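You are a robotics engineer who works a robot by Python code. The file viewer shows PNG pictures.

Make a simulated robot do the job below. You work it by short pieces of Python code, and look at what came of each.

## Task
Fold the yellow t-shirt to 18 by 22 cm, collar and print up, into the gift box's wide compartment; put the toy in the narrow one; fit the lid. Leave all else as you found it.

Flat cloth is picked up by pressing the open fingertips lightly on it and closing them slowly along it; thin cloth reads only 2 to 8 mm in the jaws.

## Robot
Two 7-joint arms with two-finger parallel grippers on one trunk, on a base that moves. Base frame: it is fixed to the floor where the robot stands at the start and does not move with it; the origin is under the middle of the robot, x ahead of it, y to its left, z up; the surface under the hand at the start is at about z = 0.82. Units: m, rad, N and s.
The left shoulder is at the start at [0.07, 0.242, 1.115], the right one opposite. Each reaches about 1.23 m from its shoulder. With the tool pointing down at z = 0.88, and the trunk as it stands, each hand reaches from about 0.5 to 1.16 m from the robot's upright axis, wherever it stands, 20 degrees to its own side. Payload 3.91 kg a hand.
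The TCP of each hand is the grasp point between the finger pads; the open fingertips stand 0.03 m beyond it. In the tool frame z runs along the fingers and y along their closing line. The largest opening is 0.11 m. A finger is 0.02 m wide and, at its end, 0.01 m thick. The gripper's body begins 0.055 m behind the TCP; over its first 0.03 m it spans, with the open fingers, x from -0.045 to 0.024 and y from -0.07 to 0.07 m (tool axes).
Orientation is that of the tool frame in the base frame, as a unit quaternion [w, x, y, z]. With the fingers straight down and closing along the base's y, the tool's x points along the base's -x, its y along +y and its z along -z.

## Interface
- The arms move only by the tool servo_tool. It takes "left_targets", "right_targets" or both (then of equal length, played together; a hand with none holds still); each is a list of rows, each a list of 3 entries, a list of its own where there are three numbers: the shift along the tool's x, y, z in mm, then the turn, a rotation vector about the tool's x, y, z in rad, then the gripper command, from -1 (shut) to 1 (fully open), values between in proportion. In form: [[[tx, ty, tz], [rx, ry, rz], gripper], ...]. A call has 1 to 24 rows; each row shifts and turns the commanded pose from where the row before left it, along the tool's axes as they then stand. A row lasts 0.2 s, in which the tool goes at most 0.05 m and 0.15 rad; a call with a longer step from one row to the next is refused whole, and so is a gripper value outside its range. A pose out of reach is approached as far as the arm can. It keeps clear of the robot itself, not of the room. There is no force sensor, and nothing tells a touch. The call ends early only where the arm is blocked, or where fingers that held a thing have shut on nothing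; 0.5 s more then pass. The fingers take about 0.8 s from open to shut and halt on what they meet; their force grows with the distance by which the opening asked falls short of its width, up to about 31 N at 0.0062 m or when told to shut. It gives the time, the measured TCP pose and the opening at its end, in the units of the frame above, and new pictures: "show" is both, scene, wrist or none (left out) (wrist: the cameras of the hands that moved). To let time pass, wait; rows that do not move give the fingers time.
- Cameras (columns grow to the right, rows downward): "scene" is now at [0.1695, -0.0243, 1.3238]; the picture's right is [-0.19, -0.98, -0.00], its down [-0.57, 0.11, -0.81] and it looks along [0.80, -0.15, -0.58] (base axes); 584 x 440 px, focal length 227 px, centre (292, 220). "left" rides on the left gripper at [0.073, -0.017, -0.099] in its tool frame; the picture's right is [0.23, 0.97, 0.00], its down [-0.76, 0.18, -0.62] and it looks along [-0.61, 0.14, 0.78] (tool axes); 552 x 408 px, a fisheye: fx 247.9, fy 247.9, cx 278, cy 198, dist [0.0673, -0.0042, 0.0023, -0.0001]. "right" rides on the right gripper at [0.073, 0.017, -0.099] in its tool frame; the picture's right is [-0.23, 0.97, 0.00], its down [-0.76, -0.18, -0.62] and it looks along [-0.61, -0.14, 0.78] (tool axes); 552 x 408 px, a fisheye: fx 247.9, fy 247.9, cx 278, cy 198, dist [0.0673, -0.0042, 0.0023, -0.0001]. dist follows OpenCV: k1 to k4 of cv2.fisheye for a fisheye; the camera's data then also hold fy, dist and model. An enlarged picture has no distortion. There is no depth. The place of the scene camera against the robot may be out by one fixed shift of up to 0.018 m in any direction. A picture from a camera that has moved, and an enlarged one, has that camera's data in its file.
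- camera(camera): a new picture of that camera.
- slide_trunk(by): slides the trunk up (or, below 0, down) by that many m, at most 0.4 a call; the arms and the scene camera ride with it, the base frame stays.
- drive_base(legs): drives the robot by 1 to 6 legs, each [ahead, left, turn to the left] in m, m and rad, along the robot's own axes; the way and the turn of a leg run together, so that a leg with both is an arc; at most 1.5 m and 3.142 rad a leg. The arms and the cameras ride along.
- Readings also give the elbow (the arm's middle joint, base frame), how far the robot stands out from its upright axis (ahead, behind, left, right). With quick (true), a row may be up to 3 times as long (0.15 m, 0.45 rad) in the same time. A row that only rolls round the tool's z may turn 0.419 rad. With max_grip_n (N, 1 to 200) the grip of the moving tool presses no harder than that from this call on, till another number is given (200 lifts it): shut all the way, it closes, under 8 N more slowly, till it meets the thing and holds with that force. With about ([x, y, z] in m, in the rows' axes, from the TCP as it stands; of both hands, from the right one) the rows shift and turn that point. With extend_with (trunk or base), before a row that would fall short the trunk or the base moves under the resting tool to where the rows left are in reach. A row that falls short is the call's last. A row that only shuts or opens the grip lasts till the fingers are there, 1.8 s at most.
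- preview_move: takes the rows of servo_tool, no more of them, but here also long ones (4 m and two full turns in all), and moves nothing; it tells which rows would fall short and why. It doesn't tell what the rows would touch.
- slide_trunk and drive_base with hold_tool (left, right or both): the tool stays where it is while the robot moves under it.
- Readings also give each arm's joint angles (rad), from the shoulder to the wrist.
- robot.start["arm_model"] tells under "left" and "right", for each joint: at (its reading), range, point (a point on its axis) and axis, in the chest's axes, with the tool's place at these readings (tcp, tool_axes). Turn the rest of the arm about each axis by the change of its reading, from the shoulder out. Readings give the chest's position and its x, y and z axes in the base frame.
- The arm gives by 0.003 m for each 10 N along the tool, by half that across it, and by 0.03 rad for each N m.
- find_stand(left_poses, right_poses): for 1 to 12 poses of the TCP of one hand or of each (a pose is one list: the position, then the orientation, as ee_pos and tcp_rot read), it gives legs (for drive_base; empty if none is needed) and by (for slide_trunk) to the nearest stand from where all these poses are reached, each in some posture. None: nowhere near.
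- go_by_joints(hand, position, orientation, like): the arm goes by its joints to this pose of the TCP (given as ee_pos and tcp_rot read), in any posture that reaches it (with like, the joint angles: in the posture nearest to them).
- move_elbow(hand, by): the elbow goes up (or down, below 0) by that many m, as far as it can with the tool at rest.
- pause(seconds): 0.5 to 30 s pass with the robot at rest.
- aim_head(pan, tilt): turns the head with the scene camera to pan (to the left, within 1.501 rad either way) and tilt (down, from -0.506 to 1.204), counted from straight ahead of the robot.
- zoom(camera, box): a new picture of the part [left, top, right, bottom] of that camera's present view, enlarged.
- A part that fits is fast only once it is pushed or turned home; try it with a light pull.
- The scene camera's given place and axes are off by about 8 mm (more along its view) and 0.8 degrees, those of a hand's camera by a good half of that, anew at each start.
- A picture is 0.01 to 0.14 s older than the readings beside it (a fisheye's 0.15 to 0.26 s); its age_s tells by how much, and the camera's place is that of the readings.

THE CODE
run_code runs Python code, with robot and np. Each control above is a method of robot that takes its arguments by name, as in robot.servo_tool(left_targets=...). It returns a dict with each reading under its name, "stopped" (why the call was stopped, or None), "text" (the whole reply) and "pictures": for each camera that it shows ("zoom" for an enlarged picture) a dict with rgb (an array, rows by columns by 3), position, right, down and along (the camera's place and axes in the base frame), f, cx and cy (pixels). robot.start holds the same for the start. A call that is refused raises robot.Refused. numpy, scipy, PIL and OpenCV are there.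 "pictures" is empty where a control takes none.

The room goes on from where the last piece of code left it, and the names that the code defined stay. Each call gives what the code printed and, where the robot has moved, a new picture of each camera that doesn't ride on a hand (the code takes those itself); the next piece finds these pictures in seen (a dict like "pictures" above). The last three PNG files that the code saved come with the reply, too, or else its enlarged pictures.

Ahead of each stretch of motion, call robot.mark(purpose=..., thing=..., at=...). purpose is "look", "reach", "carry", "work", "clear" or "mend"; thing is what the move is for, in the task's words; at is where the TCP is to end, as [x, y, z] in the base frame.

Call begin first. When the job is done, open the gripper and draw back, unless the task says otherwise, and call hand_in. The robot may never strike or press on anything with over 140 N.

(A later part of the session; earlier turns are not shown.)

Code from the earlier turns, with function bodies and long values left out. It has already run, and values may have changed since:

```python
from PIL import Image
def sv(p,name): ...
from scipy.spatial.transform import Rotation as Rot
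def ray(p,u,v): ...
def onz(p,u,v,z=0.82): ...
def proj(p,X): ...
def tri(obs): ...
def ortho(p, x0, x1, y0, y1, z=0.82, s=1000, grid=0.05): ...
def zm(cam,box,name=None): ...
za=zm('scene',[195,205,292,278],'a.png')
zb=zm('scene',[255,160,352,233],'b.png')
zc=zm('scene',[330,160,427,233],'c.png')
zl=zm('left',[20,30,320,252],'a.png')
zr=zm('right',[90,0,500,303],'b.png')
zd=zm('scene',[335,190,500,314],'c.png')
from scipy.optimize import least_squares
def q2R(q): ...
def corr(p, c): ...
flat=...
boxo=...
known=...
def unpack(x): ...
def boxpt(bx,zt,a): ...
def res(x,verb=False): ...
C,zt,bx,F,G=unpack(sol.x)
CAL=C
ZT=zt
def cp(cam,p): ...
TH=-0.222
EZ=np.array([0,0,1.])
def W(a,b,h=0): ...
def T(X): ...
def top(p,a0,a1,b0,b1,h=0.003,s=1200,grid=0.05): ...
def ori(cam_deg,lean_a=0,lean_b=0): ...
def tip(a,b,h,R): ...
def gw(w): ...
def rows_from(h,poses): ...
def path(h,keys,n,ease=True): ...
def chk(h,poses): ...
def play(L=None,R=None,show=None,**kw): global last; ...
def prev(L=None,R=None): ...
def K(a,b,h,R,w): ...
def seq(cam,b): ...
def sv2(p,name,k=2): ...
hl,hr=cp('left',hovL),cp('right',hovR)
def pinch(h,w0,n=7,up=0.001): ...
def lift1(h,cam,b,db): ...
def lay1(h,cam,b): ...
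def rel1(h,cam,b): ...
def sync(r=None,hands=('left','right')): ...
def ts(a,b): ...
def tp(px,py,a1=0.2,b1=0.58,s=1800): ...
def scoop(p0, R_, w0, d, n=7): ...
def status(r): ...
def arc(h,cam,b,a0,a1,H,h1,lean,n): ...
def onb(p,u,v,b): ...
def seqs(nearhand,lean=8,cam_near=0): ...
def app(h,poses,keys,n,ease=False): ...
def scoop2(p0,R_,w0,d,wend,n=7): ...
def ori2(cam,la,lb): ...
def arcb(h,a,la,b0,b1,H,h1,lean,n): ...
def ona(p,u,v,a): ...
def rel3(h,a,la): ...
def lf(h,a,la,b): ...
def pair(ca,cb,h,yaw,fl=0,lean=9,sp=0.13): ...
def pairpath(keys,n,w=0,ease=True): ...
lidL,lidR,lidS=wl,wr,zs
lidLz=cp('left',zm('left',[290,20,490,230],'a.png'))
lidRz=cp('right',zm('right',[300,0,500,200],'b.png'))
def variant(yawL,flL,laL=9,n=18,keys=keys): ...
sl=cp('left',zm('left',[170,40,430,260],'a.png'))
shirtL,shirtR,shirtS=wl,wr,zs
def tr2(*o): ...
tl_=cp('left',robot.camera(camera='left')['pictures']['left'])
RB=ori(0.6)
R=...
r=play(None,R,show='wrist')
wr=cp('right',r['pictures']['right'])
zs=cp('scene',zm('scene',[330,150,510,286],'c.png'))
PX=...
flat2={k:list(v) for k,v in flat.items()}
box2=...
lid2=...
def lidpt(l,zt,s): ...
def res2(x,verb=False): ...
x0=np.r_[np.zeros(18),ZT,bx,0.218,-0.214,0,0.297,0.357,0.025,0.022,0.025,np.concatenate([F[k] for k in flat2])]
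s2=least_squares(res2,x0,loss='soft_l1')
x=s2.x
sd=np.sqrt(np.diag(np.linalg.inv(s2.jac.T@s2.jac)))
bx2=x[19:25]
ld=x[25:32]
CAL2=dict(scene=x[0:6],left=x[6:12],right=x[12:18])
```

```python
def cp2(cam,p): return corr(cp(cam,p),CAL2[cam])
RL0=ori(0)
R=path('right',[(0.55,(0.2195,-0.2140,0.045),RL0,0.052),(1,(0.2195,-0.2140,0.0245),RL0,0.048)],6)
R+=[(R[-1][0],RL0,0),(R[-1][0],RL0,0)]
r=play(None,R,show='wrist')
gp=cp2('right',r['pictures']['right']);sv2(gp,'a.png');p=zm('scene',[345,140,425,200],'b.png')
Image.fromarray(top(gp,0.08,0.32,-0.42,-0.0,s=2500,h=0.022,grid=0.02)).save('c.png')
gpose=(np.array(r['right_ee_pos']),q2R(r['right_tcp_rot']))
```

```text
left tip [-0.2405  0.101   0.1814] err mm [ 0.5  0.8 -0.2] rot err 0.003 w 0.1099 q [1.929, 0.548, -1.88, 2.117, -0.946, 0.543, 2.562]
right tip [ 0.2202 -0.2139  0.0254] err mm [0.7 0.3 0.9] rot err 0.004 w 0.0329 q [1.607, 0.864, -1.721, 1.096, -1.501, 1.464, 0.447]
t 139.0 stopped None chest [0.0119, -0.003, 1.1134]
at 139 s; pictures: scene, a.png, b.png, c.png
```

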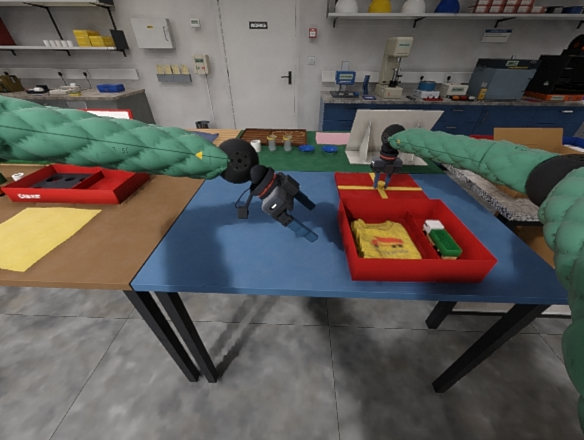

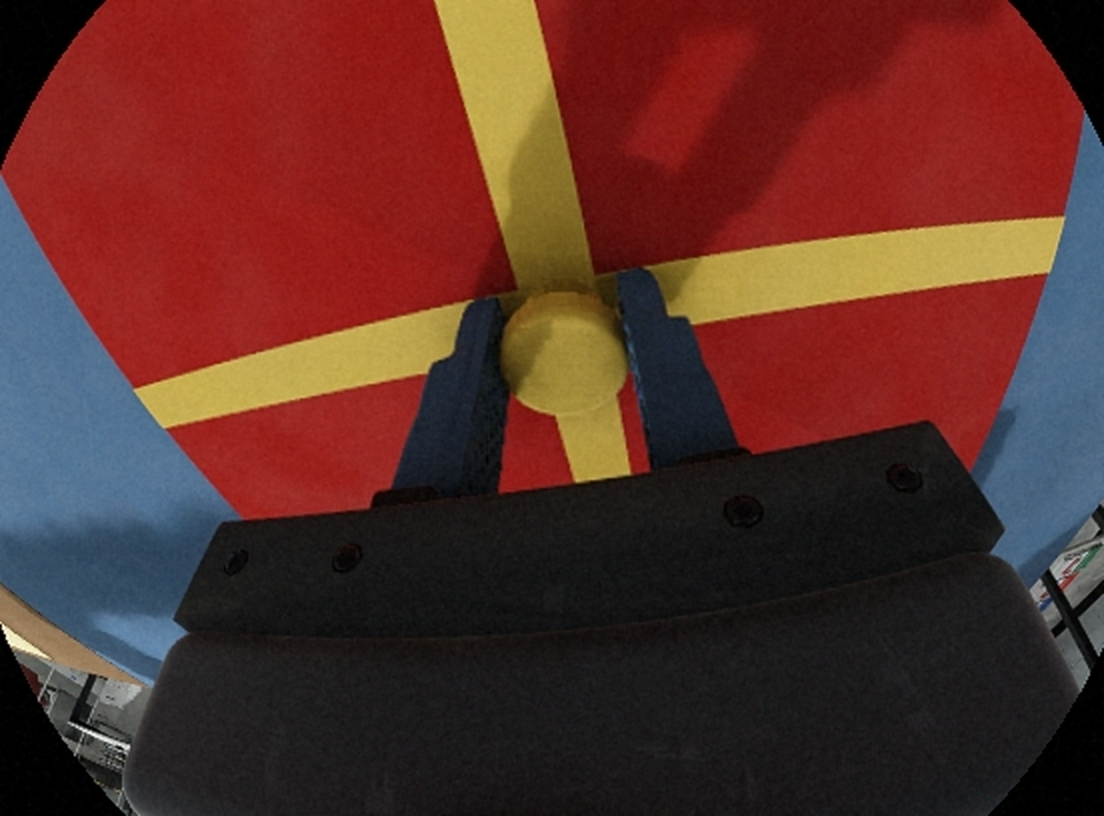

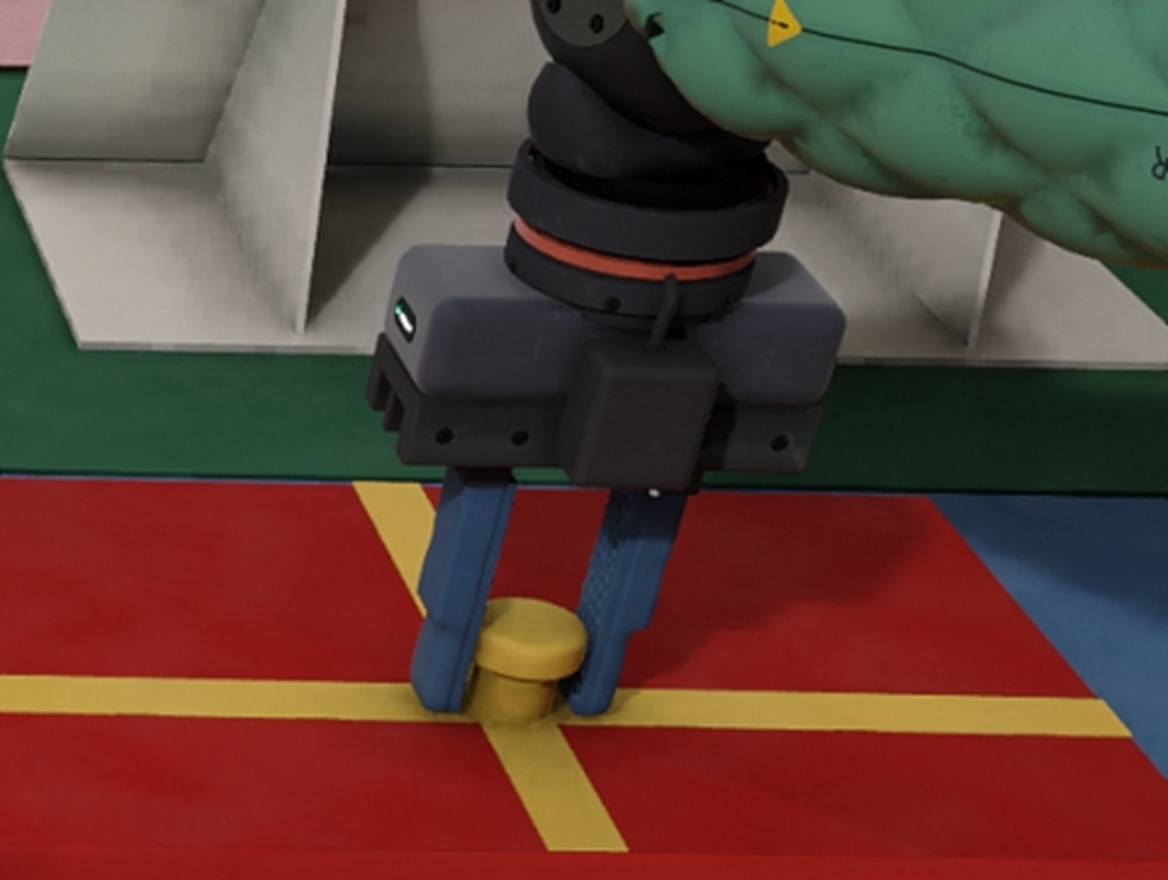

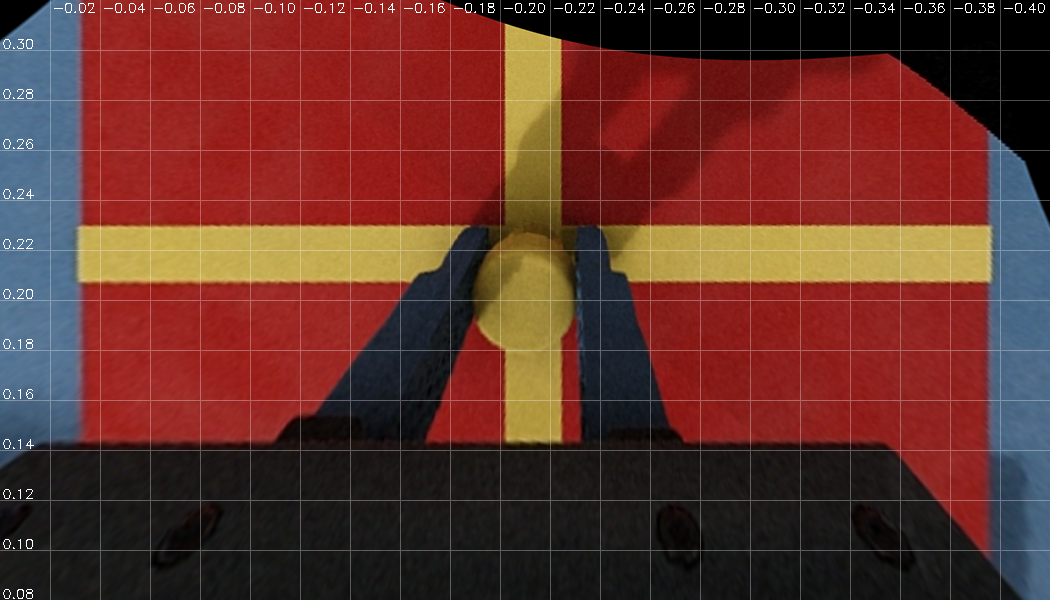

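```python
robot.mark(purpose='carry',thing='lid',at=list(map(float,W(-0.1187,-0.1853,0.123))))
RL1=ori(1.0)
R=path('right',[(0.22,(0.2195,-0.214,0.10),RL0,0),(0.34,(0.20,-0.212,0.135),ori(0.1),0),(0.86,(-0.095,-0.187,0.138),RL1,0),(1,(-0.1175,-0.1852,0.123),RL1,0)],24)
print(chk('right',R))
r=prev(None,R)
if r.get('every row is in reach') is not None:
    r=play(None,R,show='wrist')
    hp=cp2('right',r['pictures']['right'])
    Image.fromarray(np.hstack([gp['rgb'],hp['rgb']])).save('a.png')
    qs=cp2('scene',zm('scene',[330,175,510,311],'b.png'))
    ql=cp2('left',zm('left',[225,30,475,210],'c.png'))
```

```text
(np.float64(38.06638192796868), np.float64(0.0015794073088958736))
every row is in reach
left tip [-0.2406  0.101   0.1814] err mm [ 0.4  0.8 -0.2] rot err 0.003 w 0.1099 q [1.927, 0.55, -1.874, 2.112, -0.941, 0.55, 2.557]
right tip [-0.1173 -0.1852  0.1233] err mm [0.1 0.1 0.3] rot err 0.006 w 0.0329 q [1.785, 1.339, -1.695, 2.08, -1.499, 1.62, 0.946]
t 144.7 stopped None chest [0.0094, -0.0034, 1.1106]
at 145 s; pictures: scene, a.png, b.png, c.png
```

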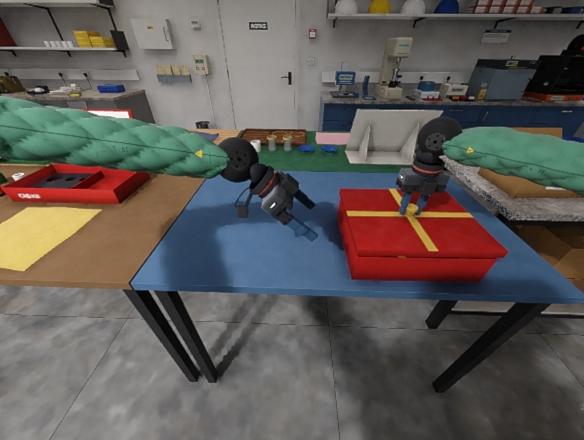

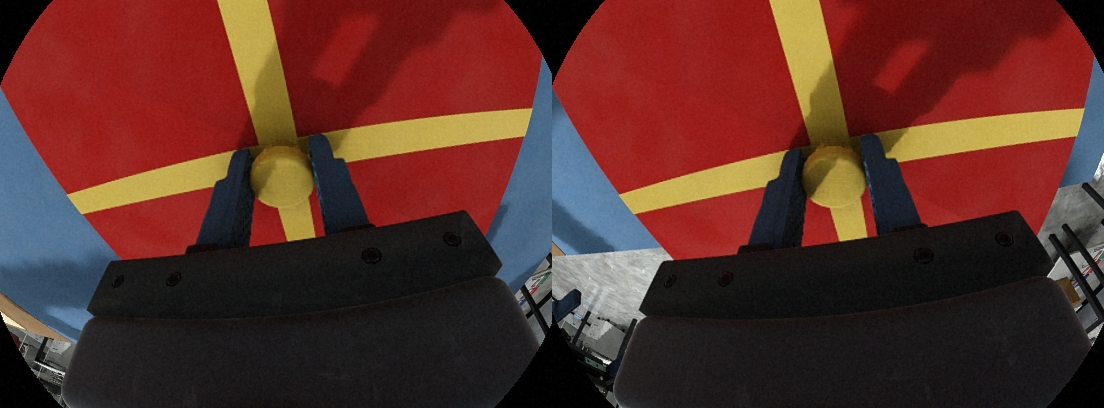

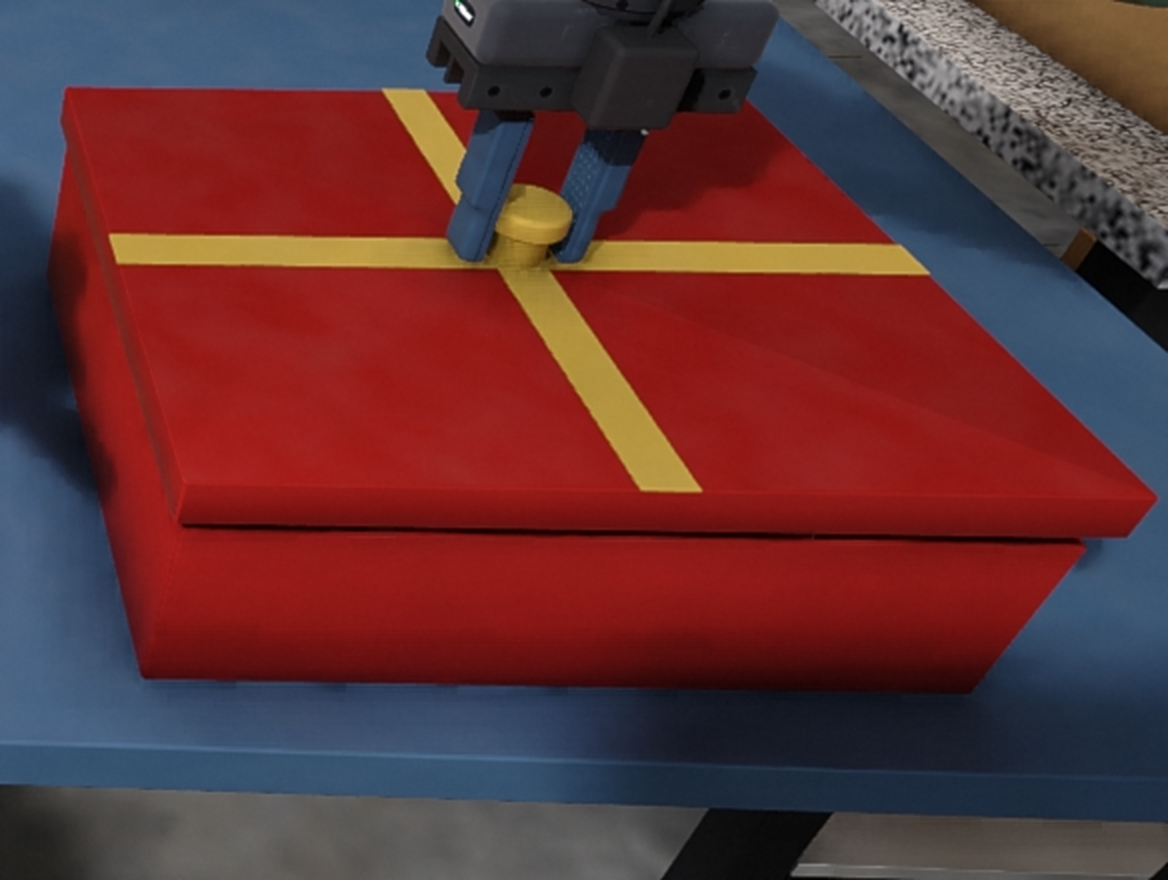

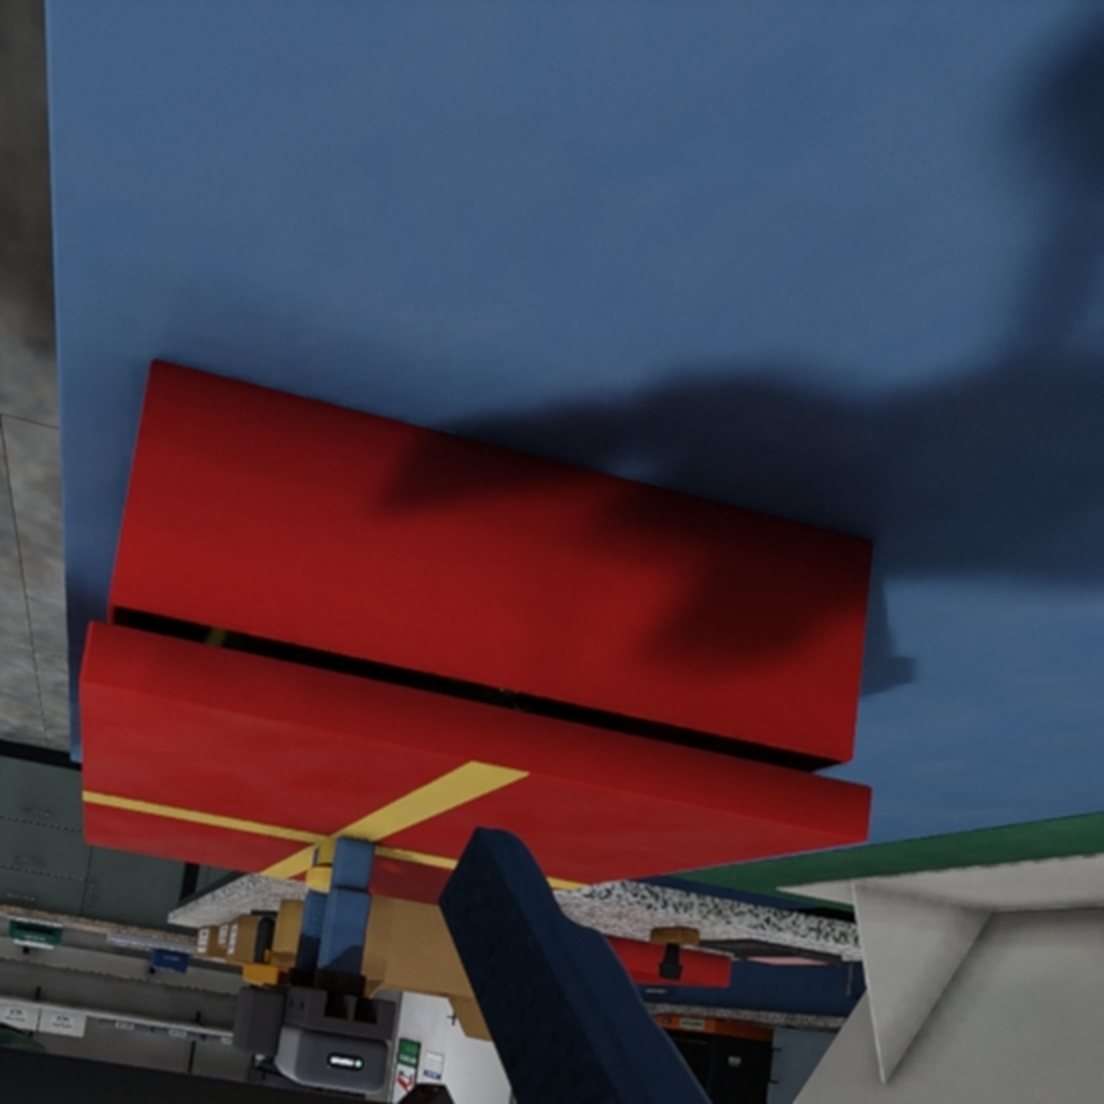

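```python
def fitlid(pics,boxo,lido,verb=True):
    def lp(l,s):
        v=np.array([s[0]*l[6]/2+s[1]*0.011,s[2]*l[7]/2+s[3]*0.011,-s[4]*l[8]]);v=Rot.from_rotvec(l[3:6]).apply(v)
        return W(*(l[:3]+v))
    def f(x,v=False):
        l=x[:9];b=x[9:15];out=[];P={k:corr(p,x[15+6*i:21+6*i]) for i,(k,p) in enumerate(pics.items())}
        for a,k,u,w in boxo:
            e=proj(P[k],boxpt(b,ZT,a))[0]*2-[u,w];out.extend(e/1.5)
            if v and abs(e).max()>2.5: print(a,k,e.round(1))
        for s,k,u,w in lido:
            e=proj(P[k],lp(l,s))[0]*2-[u,w];out.extend(e/1.5)
            if v and abs(e).max()>2.5: print(s,k,e.round(1))
        out.extend((b-bx2)/np.array([.001,.001,.004,.001,.001,.001]));out.extend((l[6:]-[0.300,0.360,0.024])/0.002)
        for i in range(len(pics)): out.extend(x[15+6*i:21+6*i]/np.array([.002]*3+[.005]*3))
        return np.array(out)
    s=least_squares(f,np.r_[-0.118,-0.185,0.11,0,0,0.017,0.3,0.36,0.024,bx2,np.zeros(6*len(pics))],loss='soft_l1');x=s.x;f(x,verb)
    bc=T(boxpt(x[9:15],ZT,(.5,.5,1)))
    print('lid top centre - box rim centre mm',((x[:3]-bc)*1000).round(1),'tilt about a,b deg',np.degrees(x[3:5]).round(2),'yaw diff',round(np.degrees(x[5]-(x[11]-TH)),2),'lid dims',x[6:9],'box',x[12:15])
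    return x
bo=[((0,0,0),'s',143,677),((0,1,0),'s',971,692),((0,1,1),'s',1086,544),((0,0,1),'s',183,529),((1,0,0),'s',47,272),((0,0,0),'l',154,359),((0,0,1),'l',108,603),((1,0,0),'l',873,541),((1,0,1),'l',853,761)]
lo=[((-1,0,1,0,0),'s',185,485),((-1,0,-1,0,0),'s',1157,497),((1,0,1,0,0),'s',67,87),((-1,0,1,0,1),'s',180,523),((-1,0,-1,0,1),'s',1127,537),((1,0,1,0,1),'s',62,122),
((0,1,1,0,0),'s',109,233),((0,-1,1,0,0),'s',118,264),((0,1,-1,0,0),'s',900,244),((0,-1,-1,0,0),'s',930,274),((-1,0,0,1,0),'s',641,490),((-1,0,0,-1,0),'s',702,491),((1,0,0,1,0),'s',382,89),((1,0,0,-1,0),'s',425,90),
((-1,0,1,0,1),'l',90,622),((-1,0,1,0,0),'l',80,680),((1,0,1,0,1),'l',871,787),((1,0,1,0,0),'l',866,840),((-1,0,-1,0,0),'l',87,844),((0,-1,1,0,0),'l',471,761),((0,1,1,0,0),'l',530,773),((-1,0,0,1,0),'l',83,792),((-1,0,0,-1,0),'l',84,803)]
xx=fitlid(dict(s=qs,l=ql),bo,lo)
```

```text
(0, 0, 1) l [2.9 0.4]
(-1, 0, -1, 0, 0) s [ 2.9 -0. ]
(-1, 0, 1, 0, 1) s [-3.7 -0.2]
(0, 1, 1, 0, 0) s [2.4 2.6]
(-1, 0, 0, -1, 0) l [-0.3 -3.2]
lid top centre - box rim centre mm [-0.8 -0.4 31.6] tilt about a,b deg [-0.2  -0.19] yaw diff -0.06 lid dims [0.2981 0.3583 0.0211] box [0.2885 0.3483 0.0896]
at 145 s; pictures: none, as the robot has not moved
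```

```python
robot.mark(purpose='work',thing='lid',at=list(map(float,W(-0.1168,-0.1848,0.122))))
R=path('right',[(0.3,(-0.1168,-0.1848,0.114),RL1,0),(1,(-0.1168,-0.1848,0.0885),RL1,0)],12)
r=play(None,R,show='wrist')
qs=cp2('scene',zm('scene',[330,175,510,311],'b.png'))
ql=cp2('left',zm('left',[225,30,475,210],'c.png'))
```

```text
left tip [-0.2413  0.1012  0.1813] err mm [-0.2  1.1 -0.3] rot err 0.003 w 0.1099 q [1.922, 0.548, -1.876, 2.108, -0.942, 0.548, 2.555]
right tip [-0.1165 -0.1843  0.0956] err mm [0.2 0.5 7.1] rot err 0.006 w 0.0329 q [1.766, 1.339, -1.737, 2.08, -1.531, 1.566, 0.942]
t 147.6 stopped None chest [0.0075, -0.0021, 1.1126]
at 148 s; pictures: scene, b.png, c.png
```

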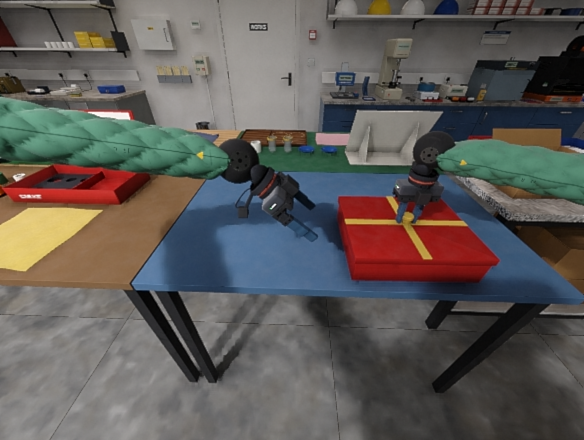

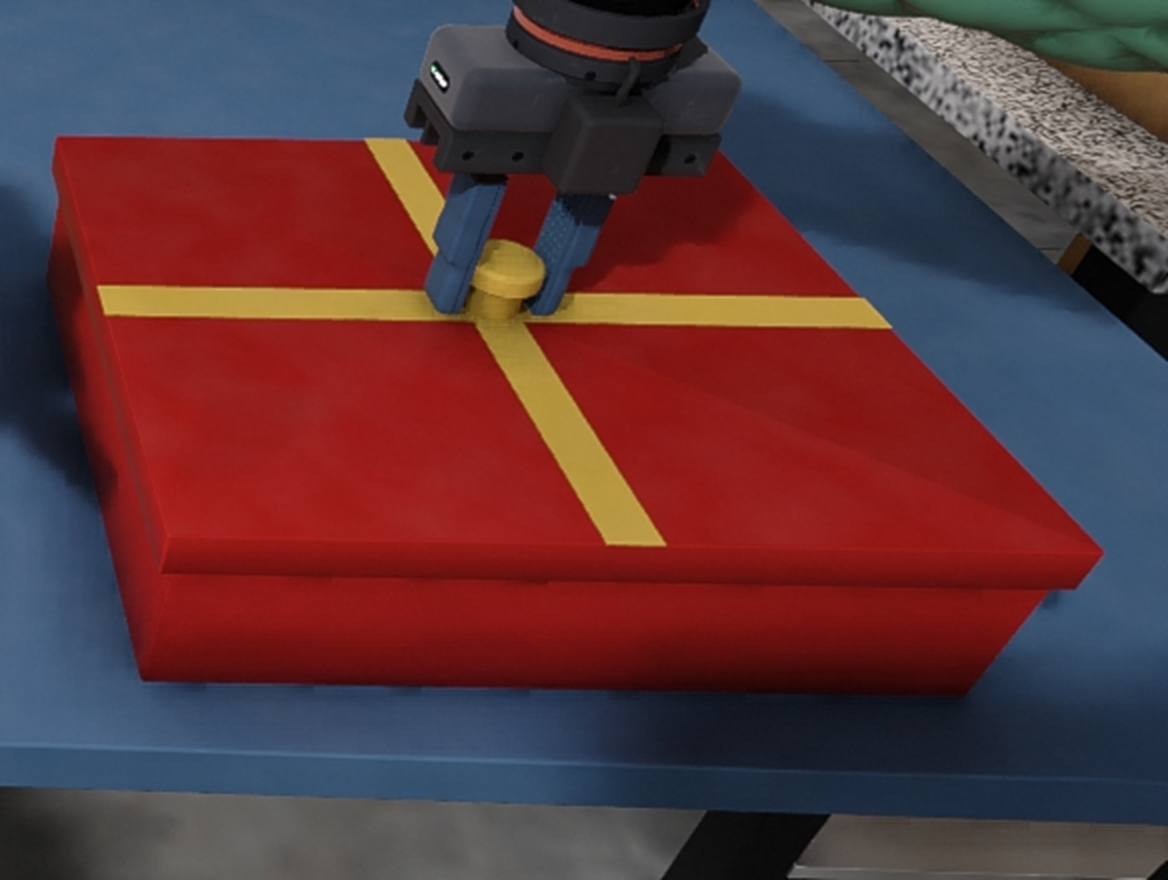

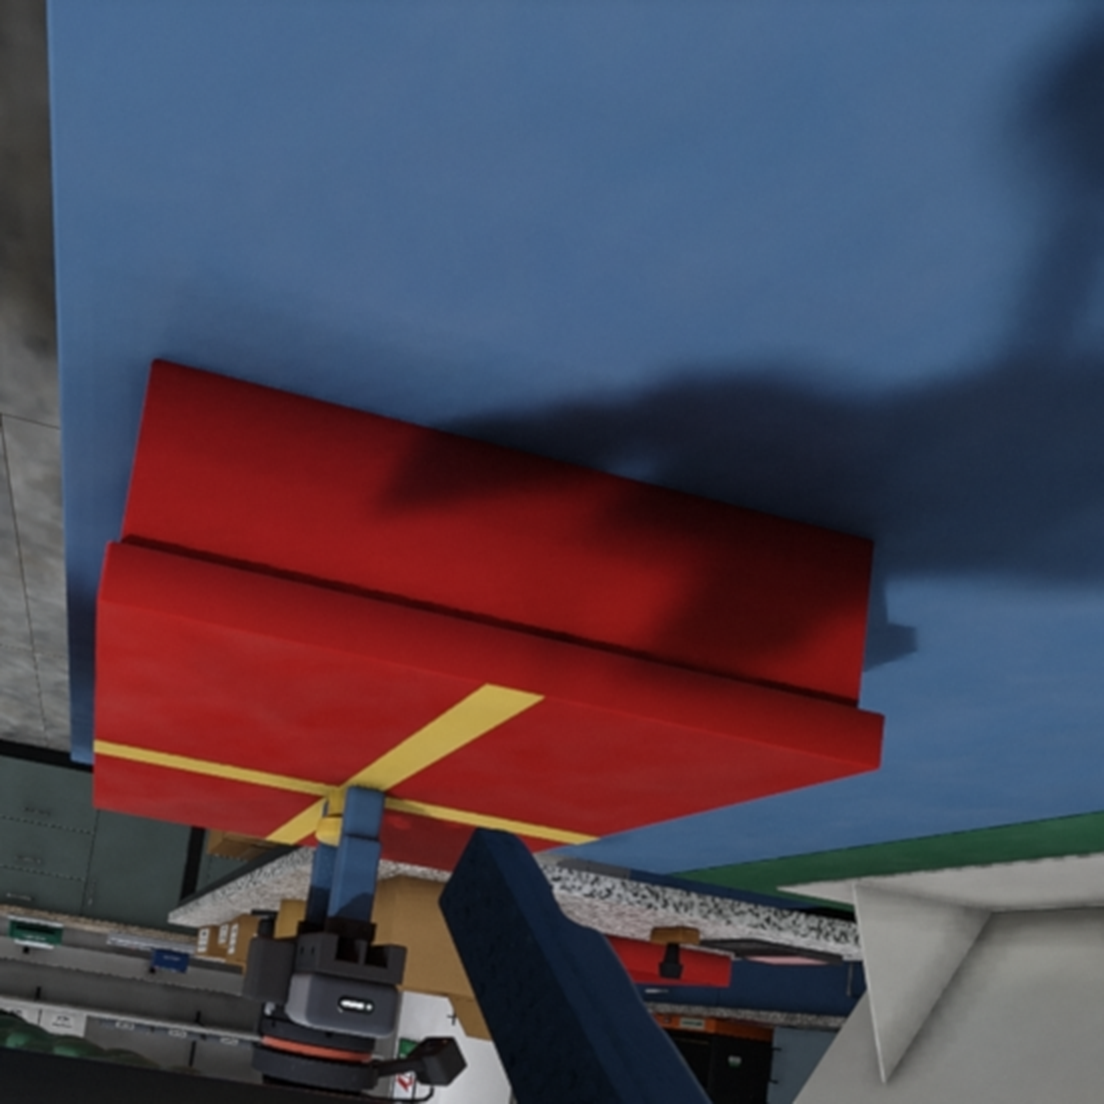

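```python
bo2=[((0,0,0),'s',142,680),((0,1,0),'s',965,695),((1,0,0),'s',46,277),((0,0,0),'l',155,358),((1,0,0),'l',874,541)]
lo2=[((-1,0,1,0,0),'s',169,535),((-1,0,-1,0,0),'s',1104,551),((1,0,1,0,0),'s',57,136),((-1,0,1,0,1),'s',163,572),((-1,0,-1,0,1),'s',1076,589),((1,0,1,0,1),'s',52,171),
((0,1,1,0,0),'s',97,285),((0,-1,1,0,0),'s',105,315),((0,1,-1,0,0),'s',863,298),((0,-1,-1,0,0),'s',893,328),((-1,0,0,1,0),'s',607,544),((-1,0,0,-1,0),'s',666,545),((1,0,0,1,0),'s',364,139),((1,0,0,-1,0),'s',405,139),
((-1,0,1,0,1),'l',108,542),((-1,0,1,0,0),'l',97,600),((1,0,1,0,1),'l',884,715),((1,0,1,0,0),'l',880,768),((-1,0,-1,0,0),'l',94,807),((0,-1,1,0,0),'l',486,684),((0,1,1,0,0),'l',545,697),((-1,0,0,1,0),'l',94,741),((-1,0,0,-1,0),'l',94,753)]
xx2=fitlid(dict(s=qs,l=ql),bo2,lo2)
seatL=ql;seatS=qs
```

```text
(-1, 0, -1, 0, 0) s [2.7 0.6]
(-1, 0, 1, 0, 1) s [-3.5  0.5]
(1, 0, 1, 0, 1) s [-0.5 -3.1]
lid top centre - box rim centre mm [0.5 0.5 4.1] tilt about a,b deg [-0.01  0.02] yaw diff -0.02 lid dims [0.2987 0.3587 0.0211] box [0.2884 0.3484 0.089 ]
at 148 s; pictures: none, as the robot has not moved
```

```python
R=path('right',[(1,(-0.1168,-0.1848,0.0995),RL1,0)],4)
r=play(None,R)
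pl=cp2('left',zm('left',[225,30,475,210],'a.png'))
def edge(im,x,y0,y1):
    c=im[y0:y1,x-3:x+4].astype(float).mean(1);return c
for nm,im in (('seat',seatL['rgb']),('pull',pl['rgb'])):
    out=[]
    for x in (100,150,400):
        c=edge(im,x,150,300);red=c[:,0]-c[:,2];i=np.argmax(red>0);out.append(150+i-1+(-red[i-1])/(red[i]-red[i-1]))
    c=edge(im,255,325,360);gcol=c[:,1];th=(gcol.max()+gcol[:5].mean())/2;i=np.argmax(gcol>th)
    print(nm,'box bottom edge',np.round(out,2),'ribbon end',round(325+i-1+(th-gcol[i-1])/(gcol[i]-gcol[i-1]),2))
```

```text
left tip [-0.2409  0.101   0.1818] err mm [0.2 0.9 0.2] rot err 0.003 w 0.1099 q [1.925, 0.55, -1.876, 2.112, -0.942, 0.546, 2.557]
right tip [-0.1169 -0.1844  0.1002] err mm [-0.2  0.5  0.7] rot err 0.006 w 0.0329 q [1.772, 1.339, -1.728, 2.084, -1.525, 1.58, 0.946]
t 148.7 stopped None chest [0.0093, -0.0033, 1.1123]
seat box bottom edge [184.3  197.   260.14] ribbon end 343.93
pull box bottom edge [184.65 197.48 260.6 ] ribbon end 348.05
at 149 s; pictures: scene, a.png
```

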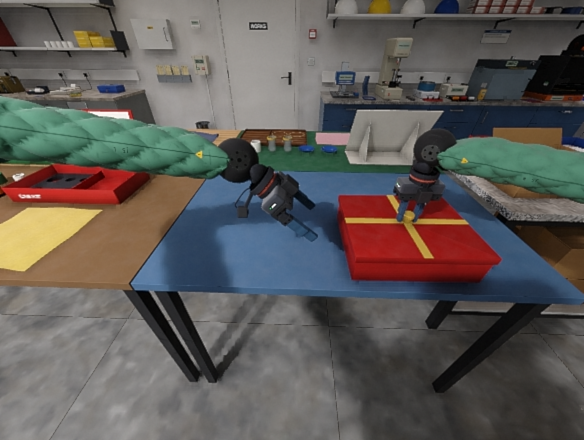

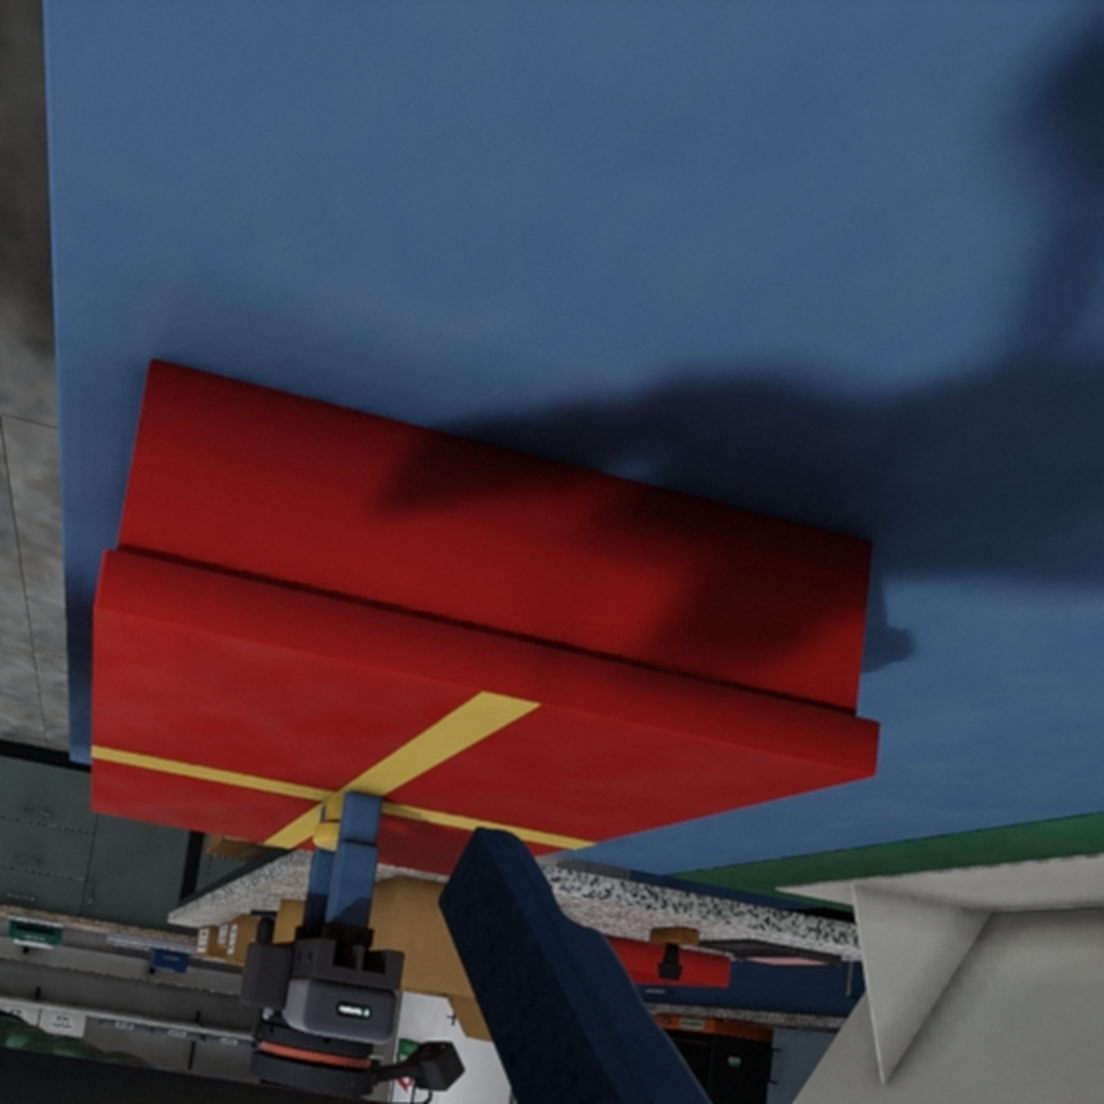

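```python
def lidgap(name=None):
    p=zm('left',[225,30,475,210],name);im=p['rgb'];out=[]
    for x in (100,150,400):
        c=edge(im,x,150,300);red=c[:,0]-c[:,2];i=np.argmax(red>0);out.append(150+i-1+(-red[i-1])/(red[i]-red[i-1]))
    c=edge(im,255,325,375);gcol=c[:,1];th=(gcol.max()+gcol[:5].mean())/2;i=np.argmax(gcol>th);e=325+i-1+(th-gcol[i-1])/(gcol[i]-gcol[i-1])
    print('box bottom',np.round(out,2),'ribbon',round(e,2),'lid above first seat, mm',round(((e-343.93)-(np.mean(out)-213.81))/1.37,2))
a_,b_=-0.1172,-0.1854
R=path('right',[(1,(a_,b_,0.121),RL1,0)],5)
R=app('right',R,[(0.55,(a_,b_,0.097),RL1,0),(1,(a_,b_,0.081),RL1,0)],12,ease=True)
R+=[R[-1]]*2
r=play(None,R);lidgap('a.png')
```

```text
left tip [-0.2414  0.1011  0.1813] err mm [-0.3  1.  -0.3] rot err 0.003 w 0.1099 q [1.92, 0.545, -1.876, 2.105, -0.941, 0.55, 2.553]
right tip [-0.1169 -0.1847  0.0951] err mm [ 0.1  0.8 14.1] rot err 0.007 w 0.0329 q [1.742, 1.339, -1.712, 2.077, -1.536, 1.569, 0.939]
t 152.6 stopped None chest [0.0059, -0.0012, 1.1126]
box bottom [184.67 197.53 260.45] ribbon 344.15 lid above first seat, mm -0.14
at 153 s; pictures: scene, a.png
```

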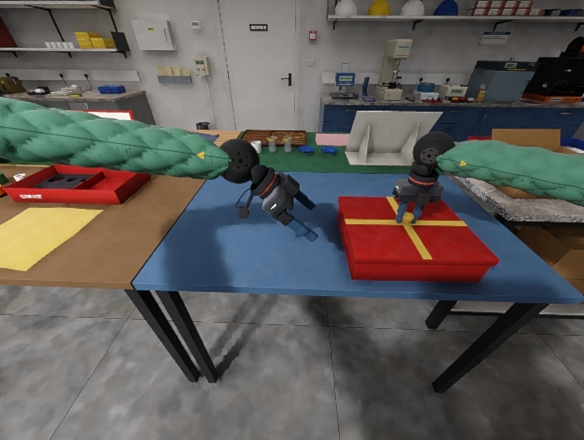

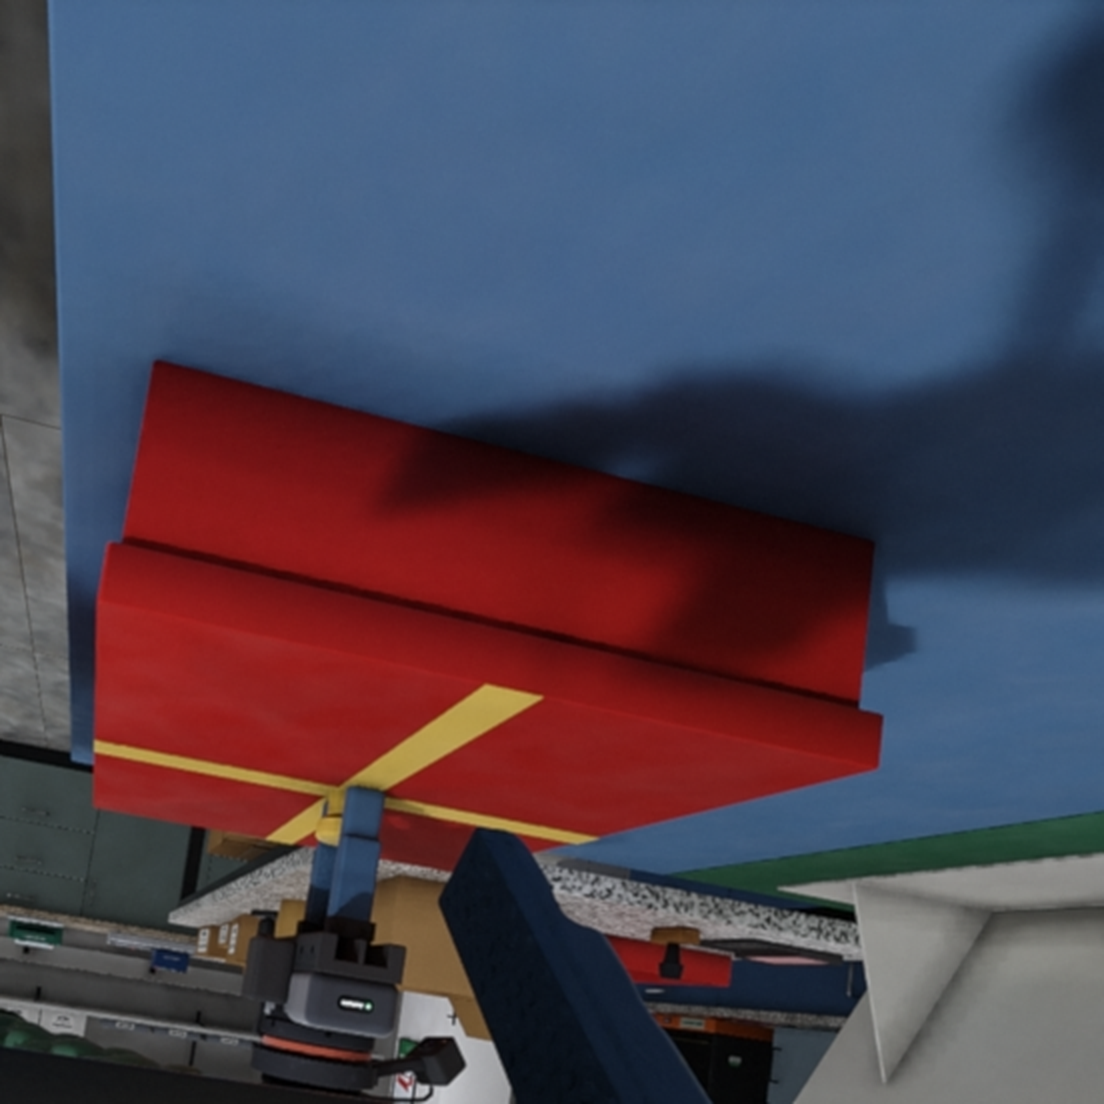

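```python
R=path('right',[(1,(a_,b_,0.0995),RL1,0)],5)
r=play(None,R);lidgap('a.png')
```

```text
left tip [-0.2408  0.1011  0.182 ] err mm [0.3 0.9 0.4] rot err 0.003 w 0.1099 q [1.925, 0.55, -1.876, 2.112, -0.942, 0.548, 2.557]
right tip [-0.1172 -0.185   0.1   ] err mm [-0.   0.6  0.5] rot err 0.006 w 0.0329 q [1.745, 1.34, -1.7, 2.086, -1.529, 1.585, 0.946]
t 154.0 stopped None chest [0.0093, -0.0033, 1.1122]
box bottom [184.43 197.17 260.48] ribbon 348.38 lid above first seat, mm 3.09
at 154 s; pictures: scene, a.png
```

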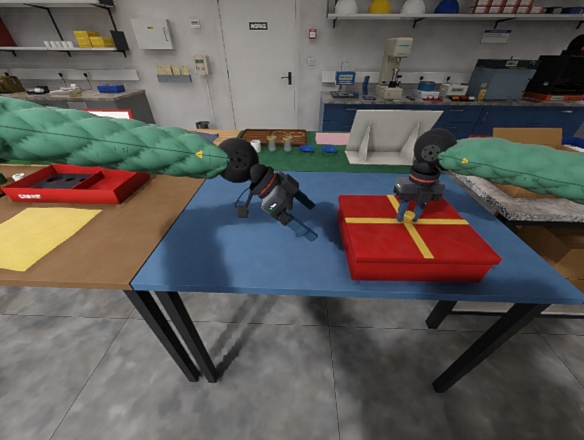

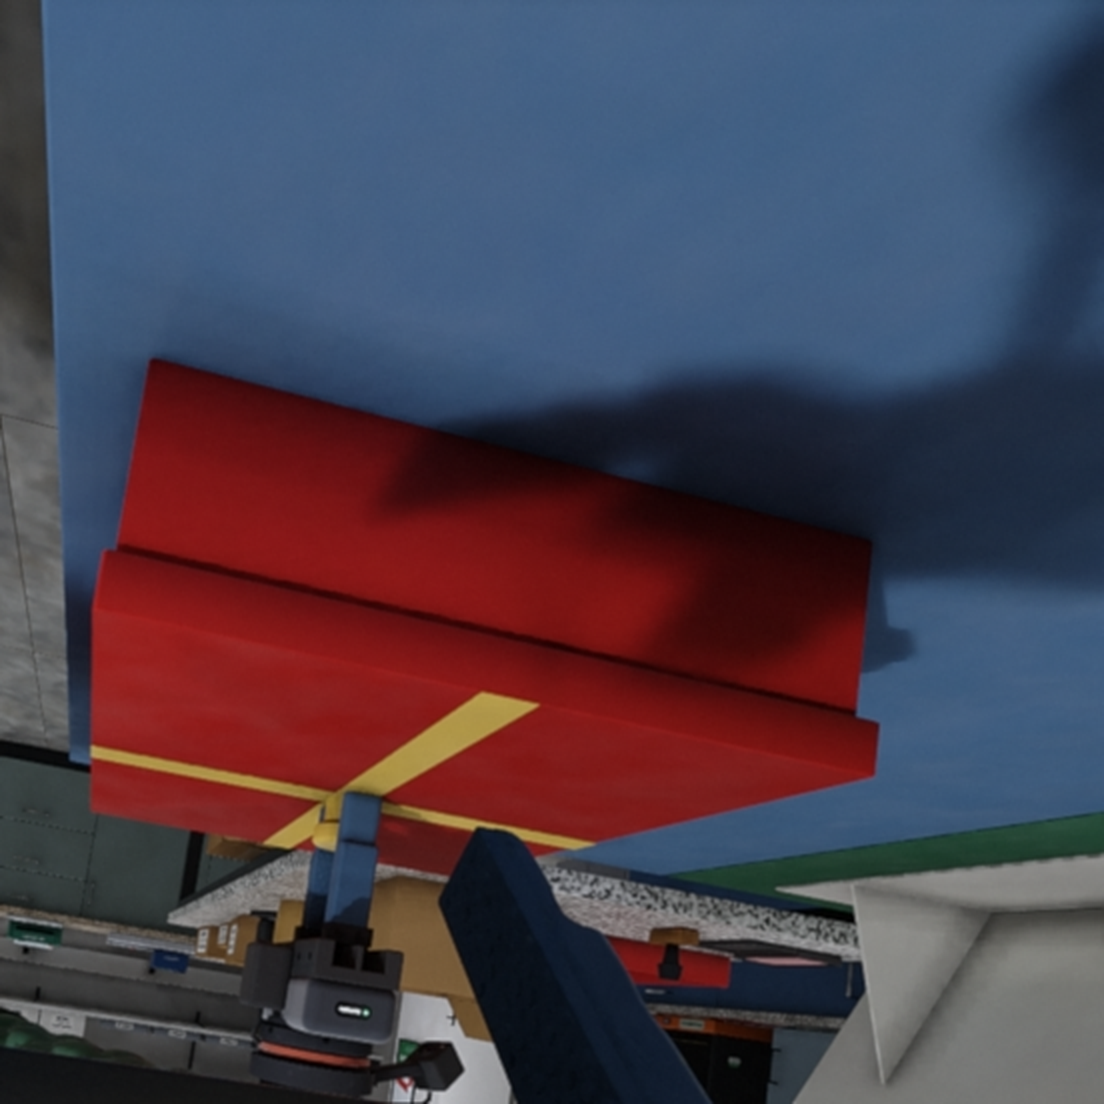

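```python
R=path('right',[(1,(a_,b_,0.086),RL1,0)],5);R+=[R[-1]]
r=play(None,R)
robot.mark(purpose='clear',thing='lid',at=list(map(float,W(-0.16,-0.25,0.26))))
R=path('right',[(0.4,(a_,b_,0.095),RL1,0),(1,(a_,b_,0.0985),RL1,0.06)],6,ease=False)
R=app('right',R,[(0.4,(a_-0.002,b_-0.003,0.145),RL1,0.075),(1,(-0.16,-0.25,0.23),RL1,0.11)],11,ease=True)
print(chk('right',R))
r=play(None,R,show='wrist');lidgap('a.png')
zm('scene',[320,160,520,310],'b.png');sv2(r['pictures']['right'],'c.png')
```

```text
left tip [-0.2414  0.101   0.1816] err mm [-0.3  0.9  0. ] rot err 0.003 w 0.1099 q [1.922, 0.548, -1.876, 2.108, -0.942, 0.548, 2.555]
right tip [-0.1169 -0.185   0.0952] err mm [0.1 0.5 9.2] rot err 0.007 w 0.0329 q [1.733, 1.34, -1.7, 2.08, -1.538, 1.574, 0.942]
t 155.3 stopped None chest [0.0071, -0.0023, 1.1127]
(np.float64(20.639855288438728), np.float64(0.0))
left tip [-0.2409  0.101   0.1815] err mm [ 0.2  0.9 -0.1] rot err 0.003 w 0.1099 q [1.923, 0.55, -1.876, 2.11, -0.942, 0.548, 2.555]
right tip [-0.1601 -0.2493  0.2301] err mm [-0.2  0.7  0.1] rot err 0.002 w 0.1099 q [1.885, 1.456, -1.567, 2.101, -1.384, 1.817, 0.873]
t 159.5 stopped None chest [0.0083, -0.0036, 1.1128]
box bottom [184.34 196.99 260.1 ] ribbon 344.88 lid above first seat, mm 0.69
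at 160 s; pictures: scene, a.png, b.png, c.png
```

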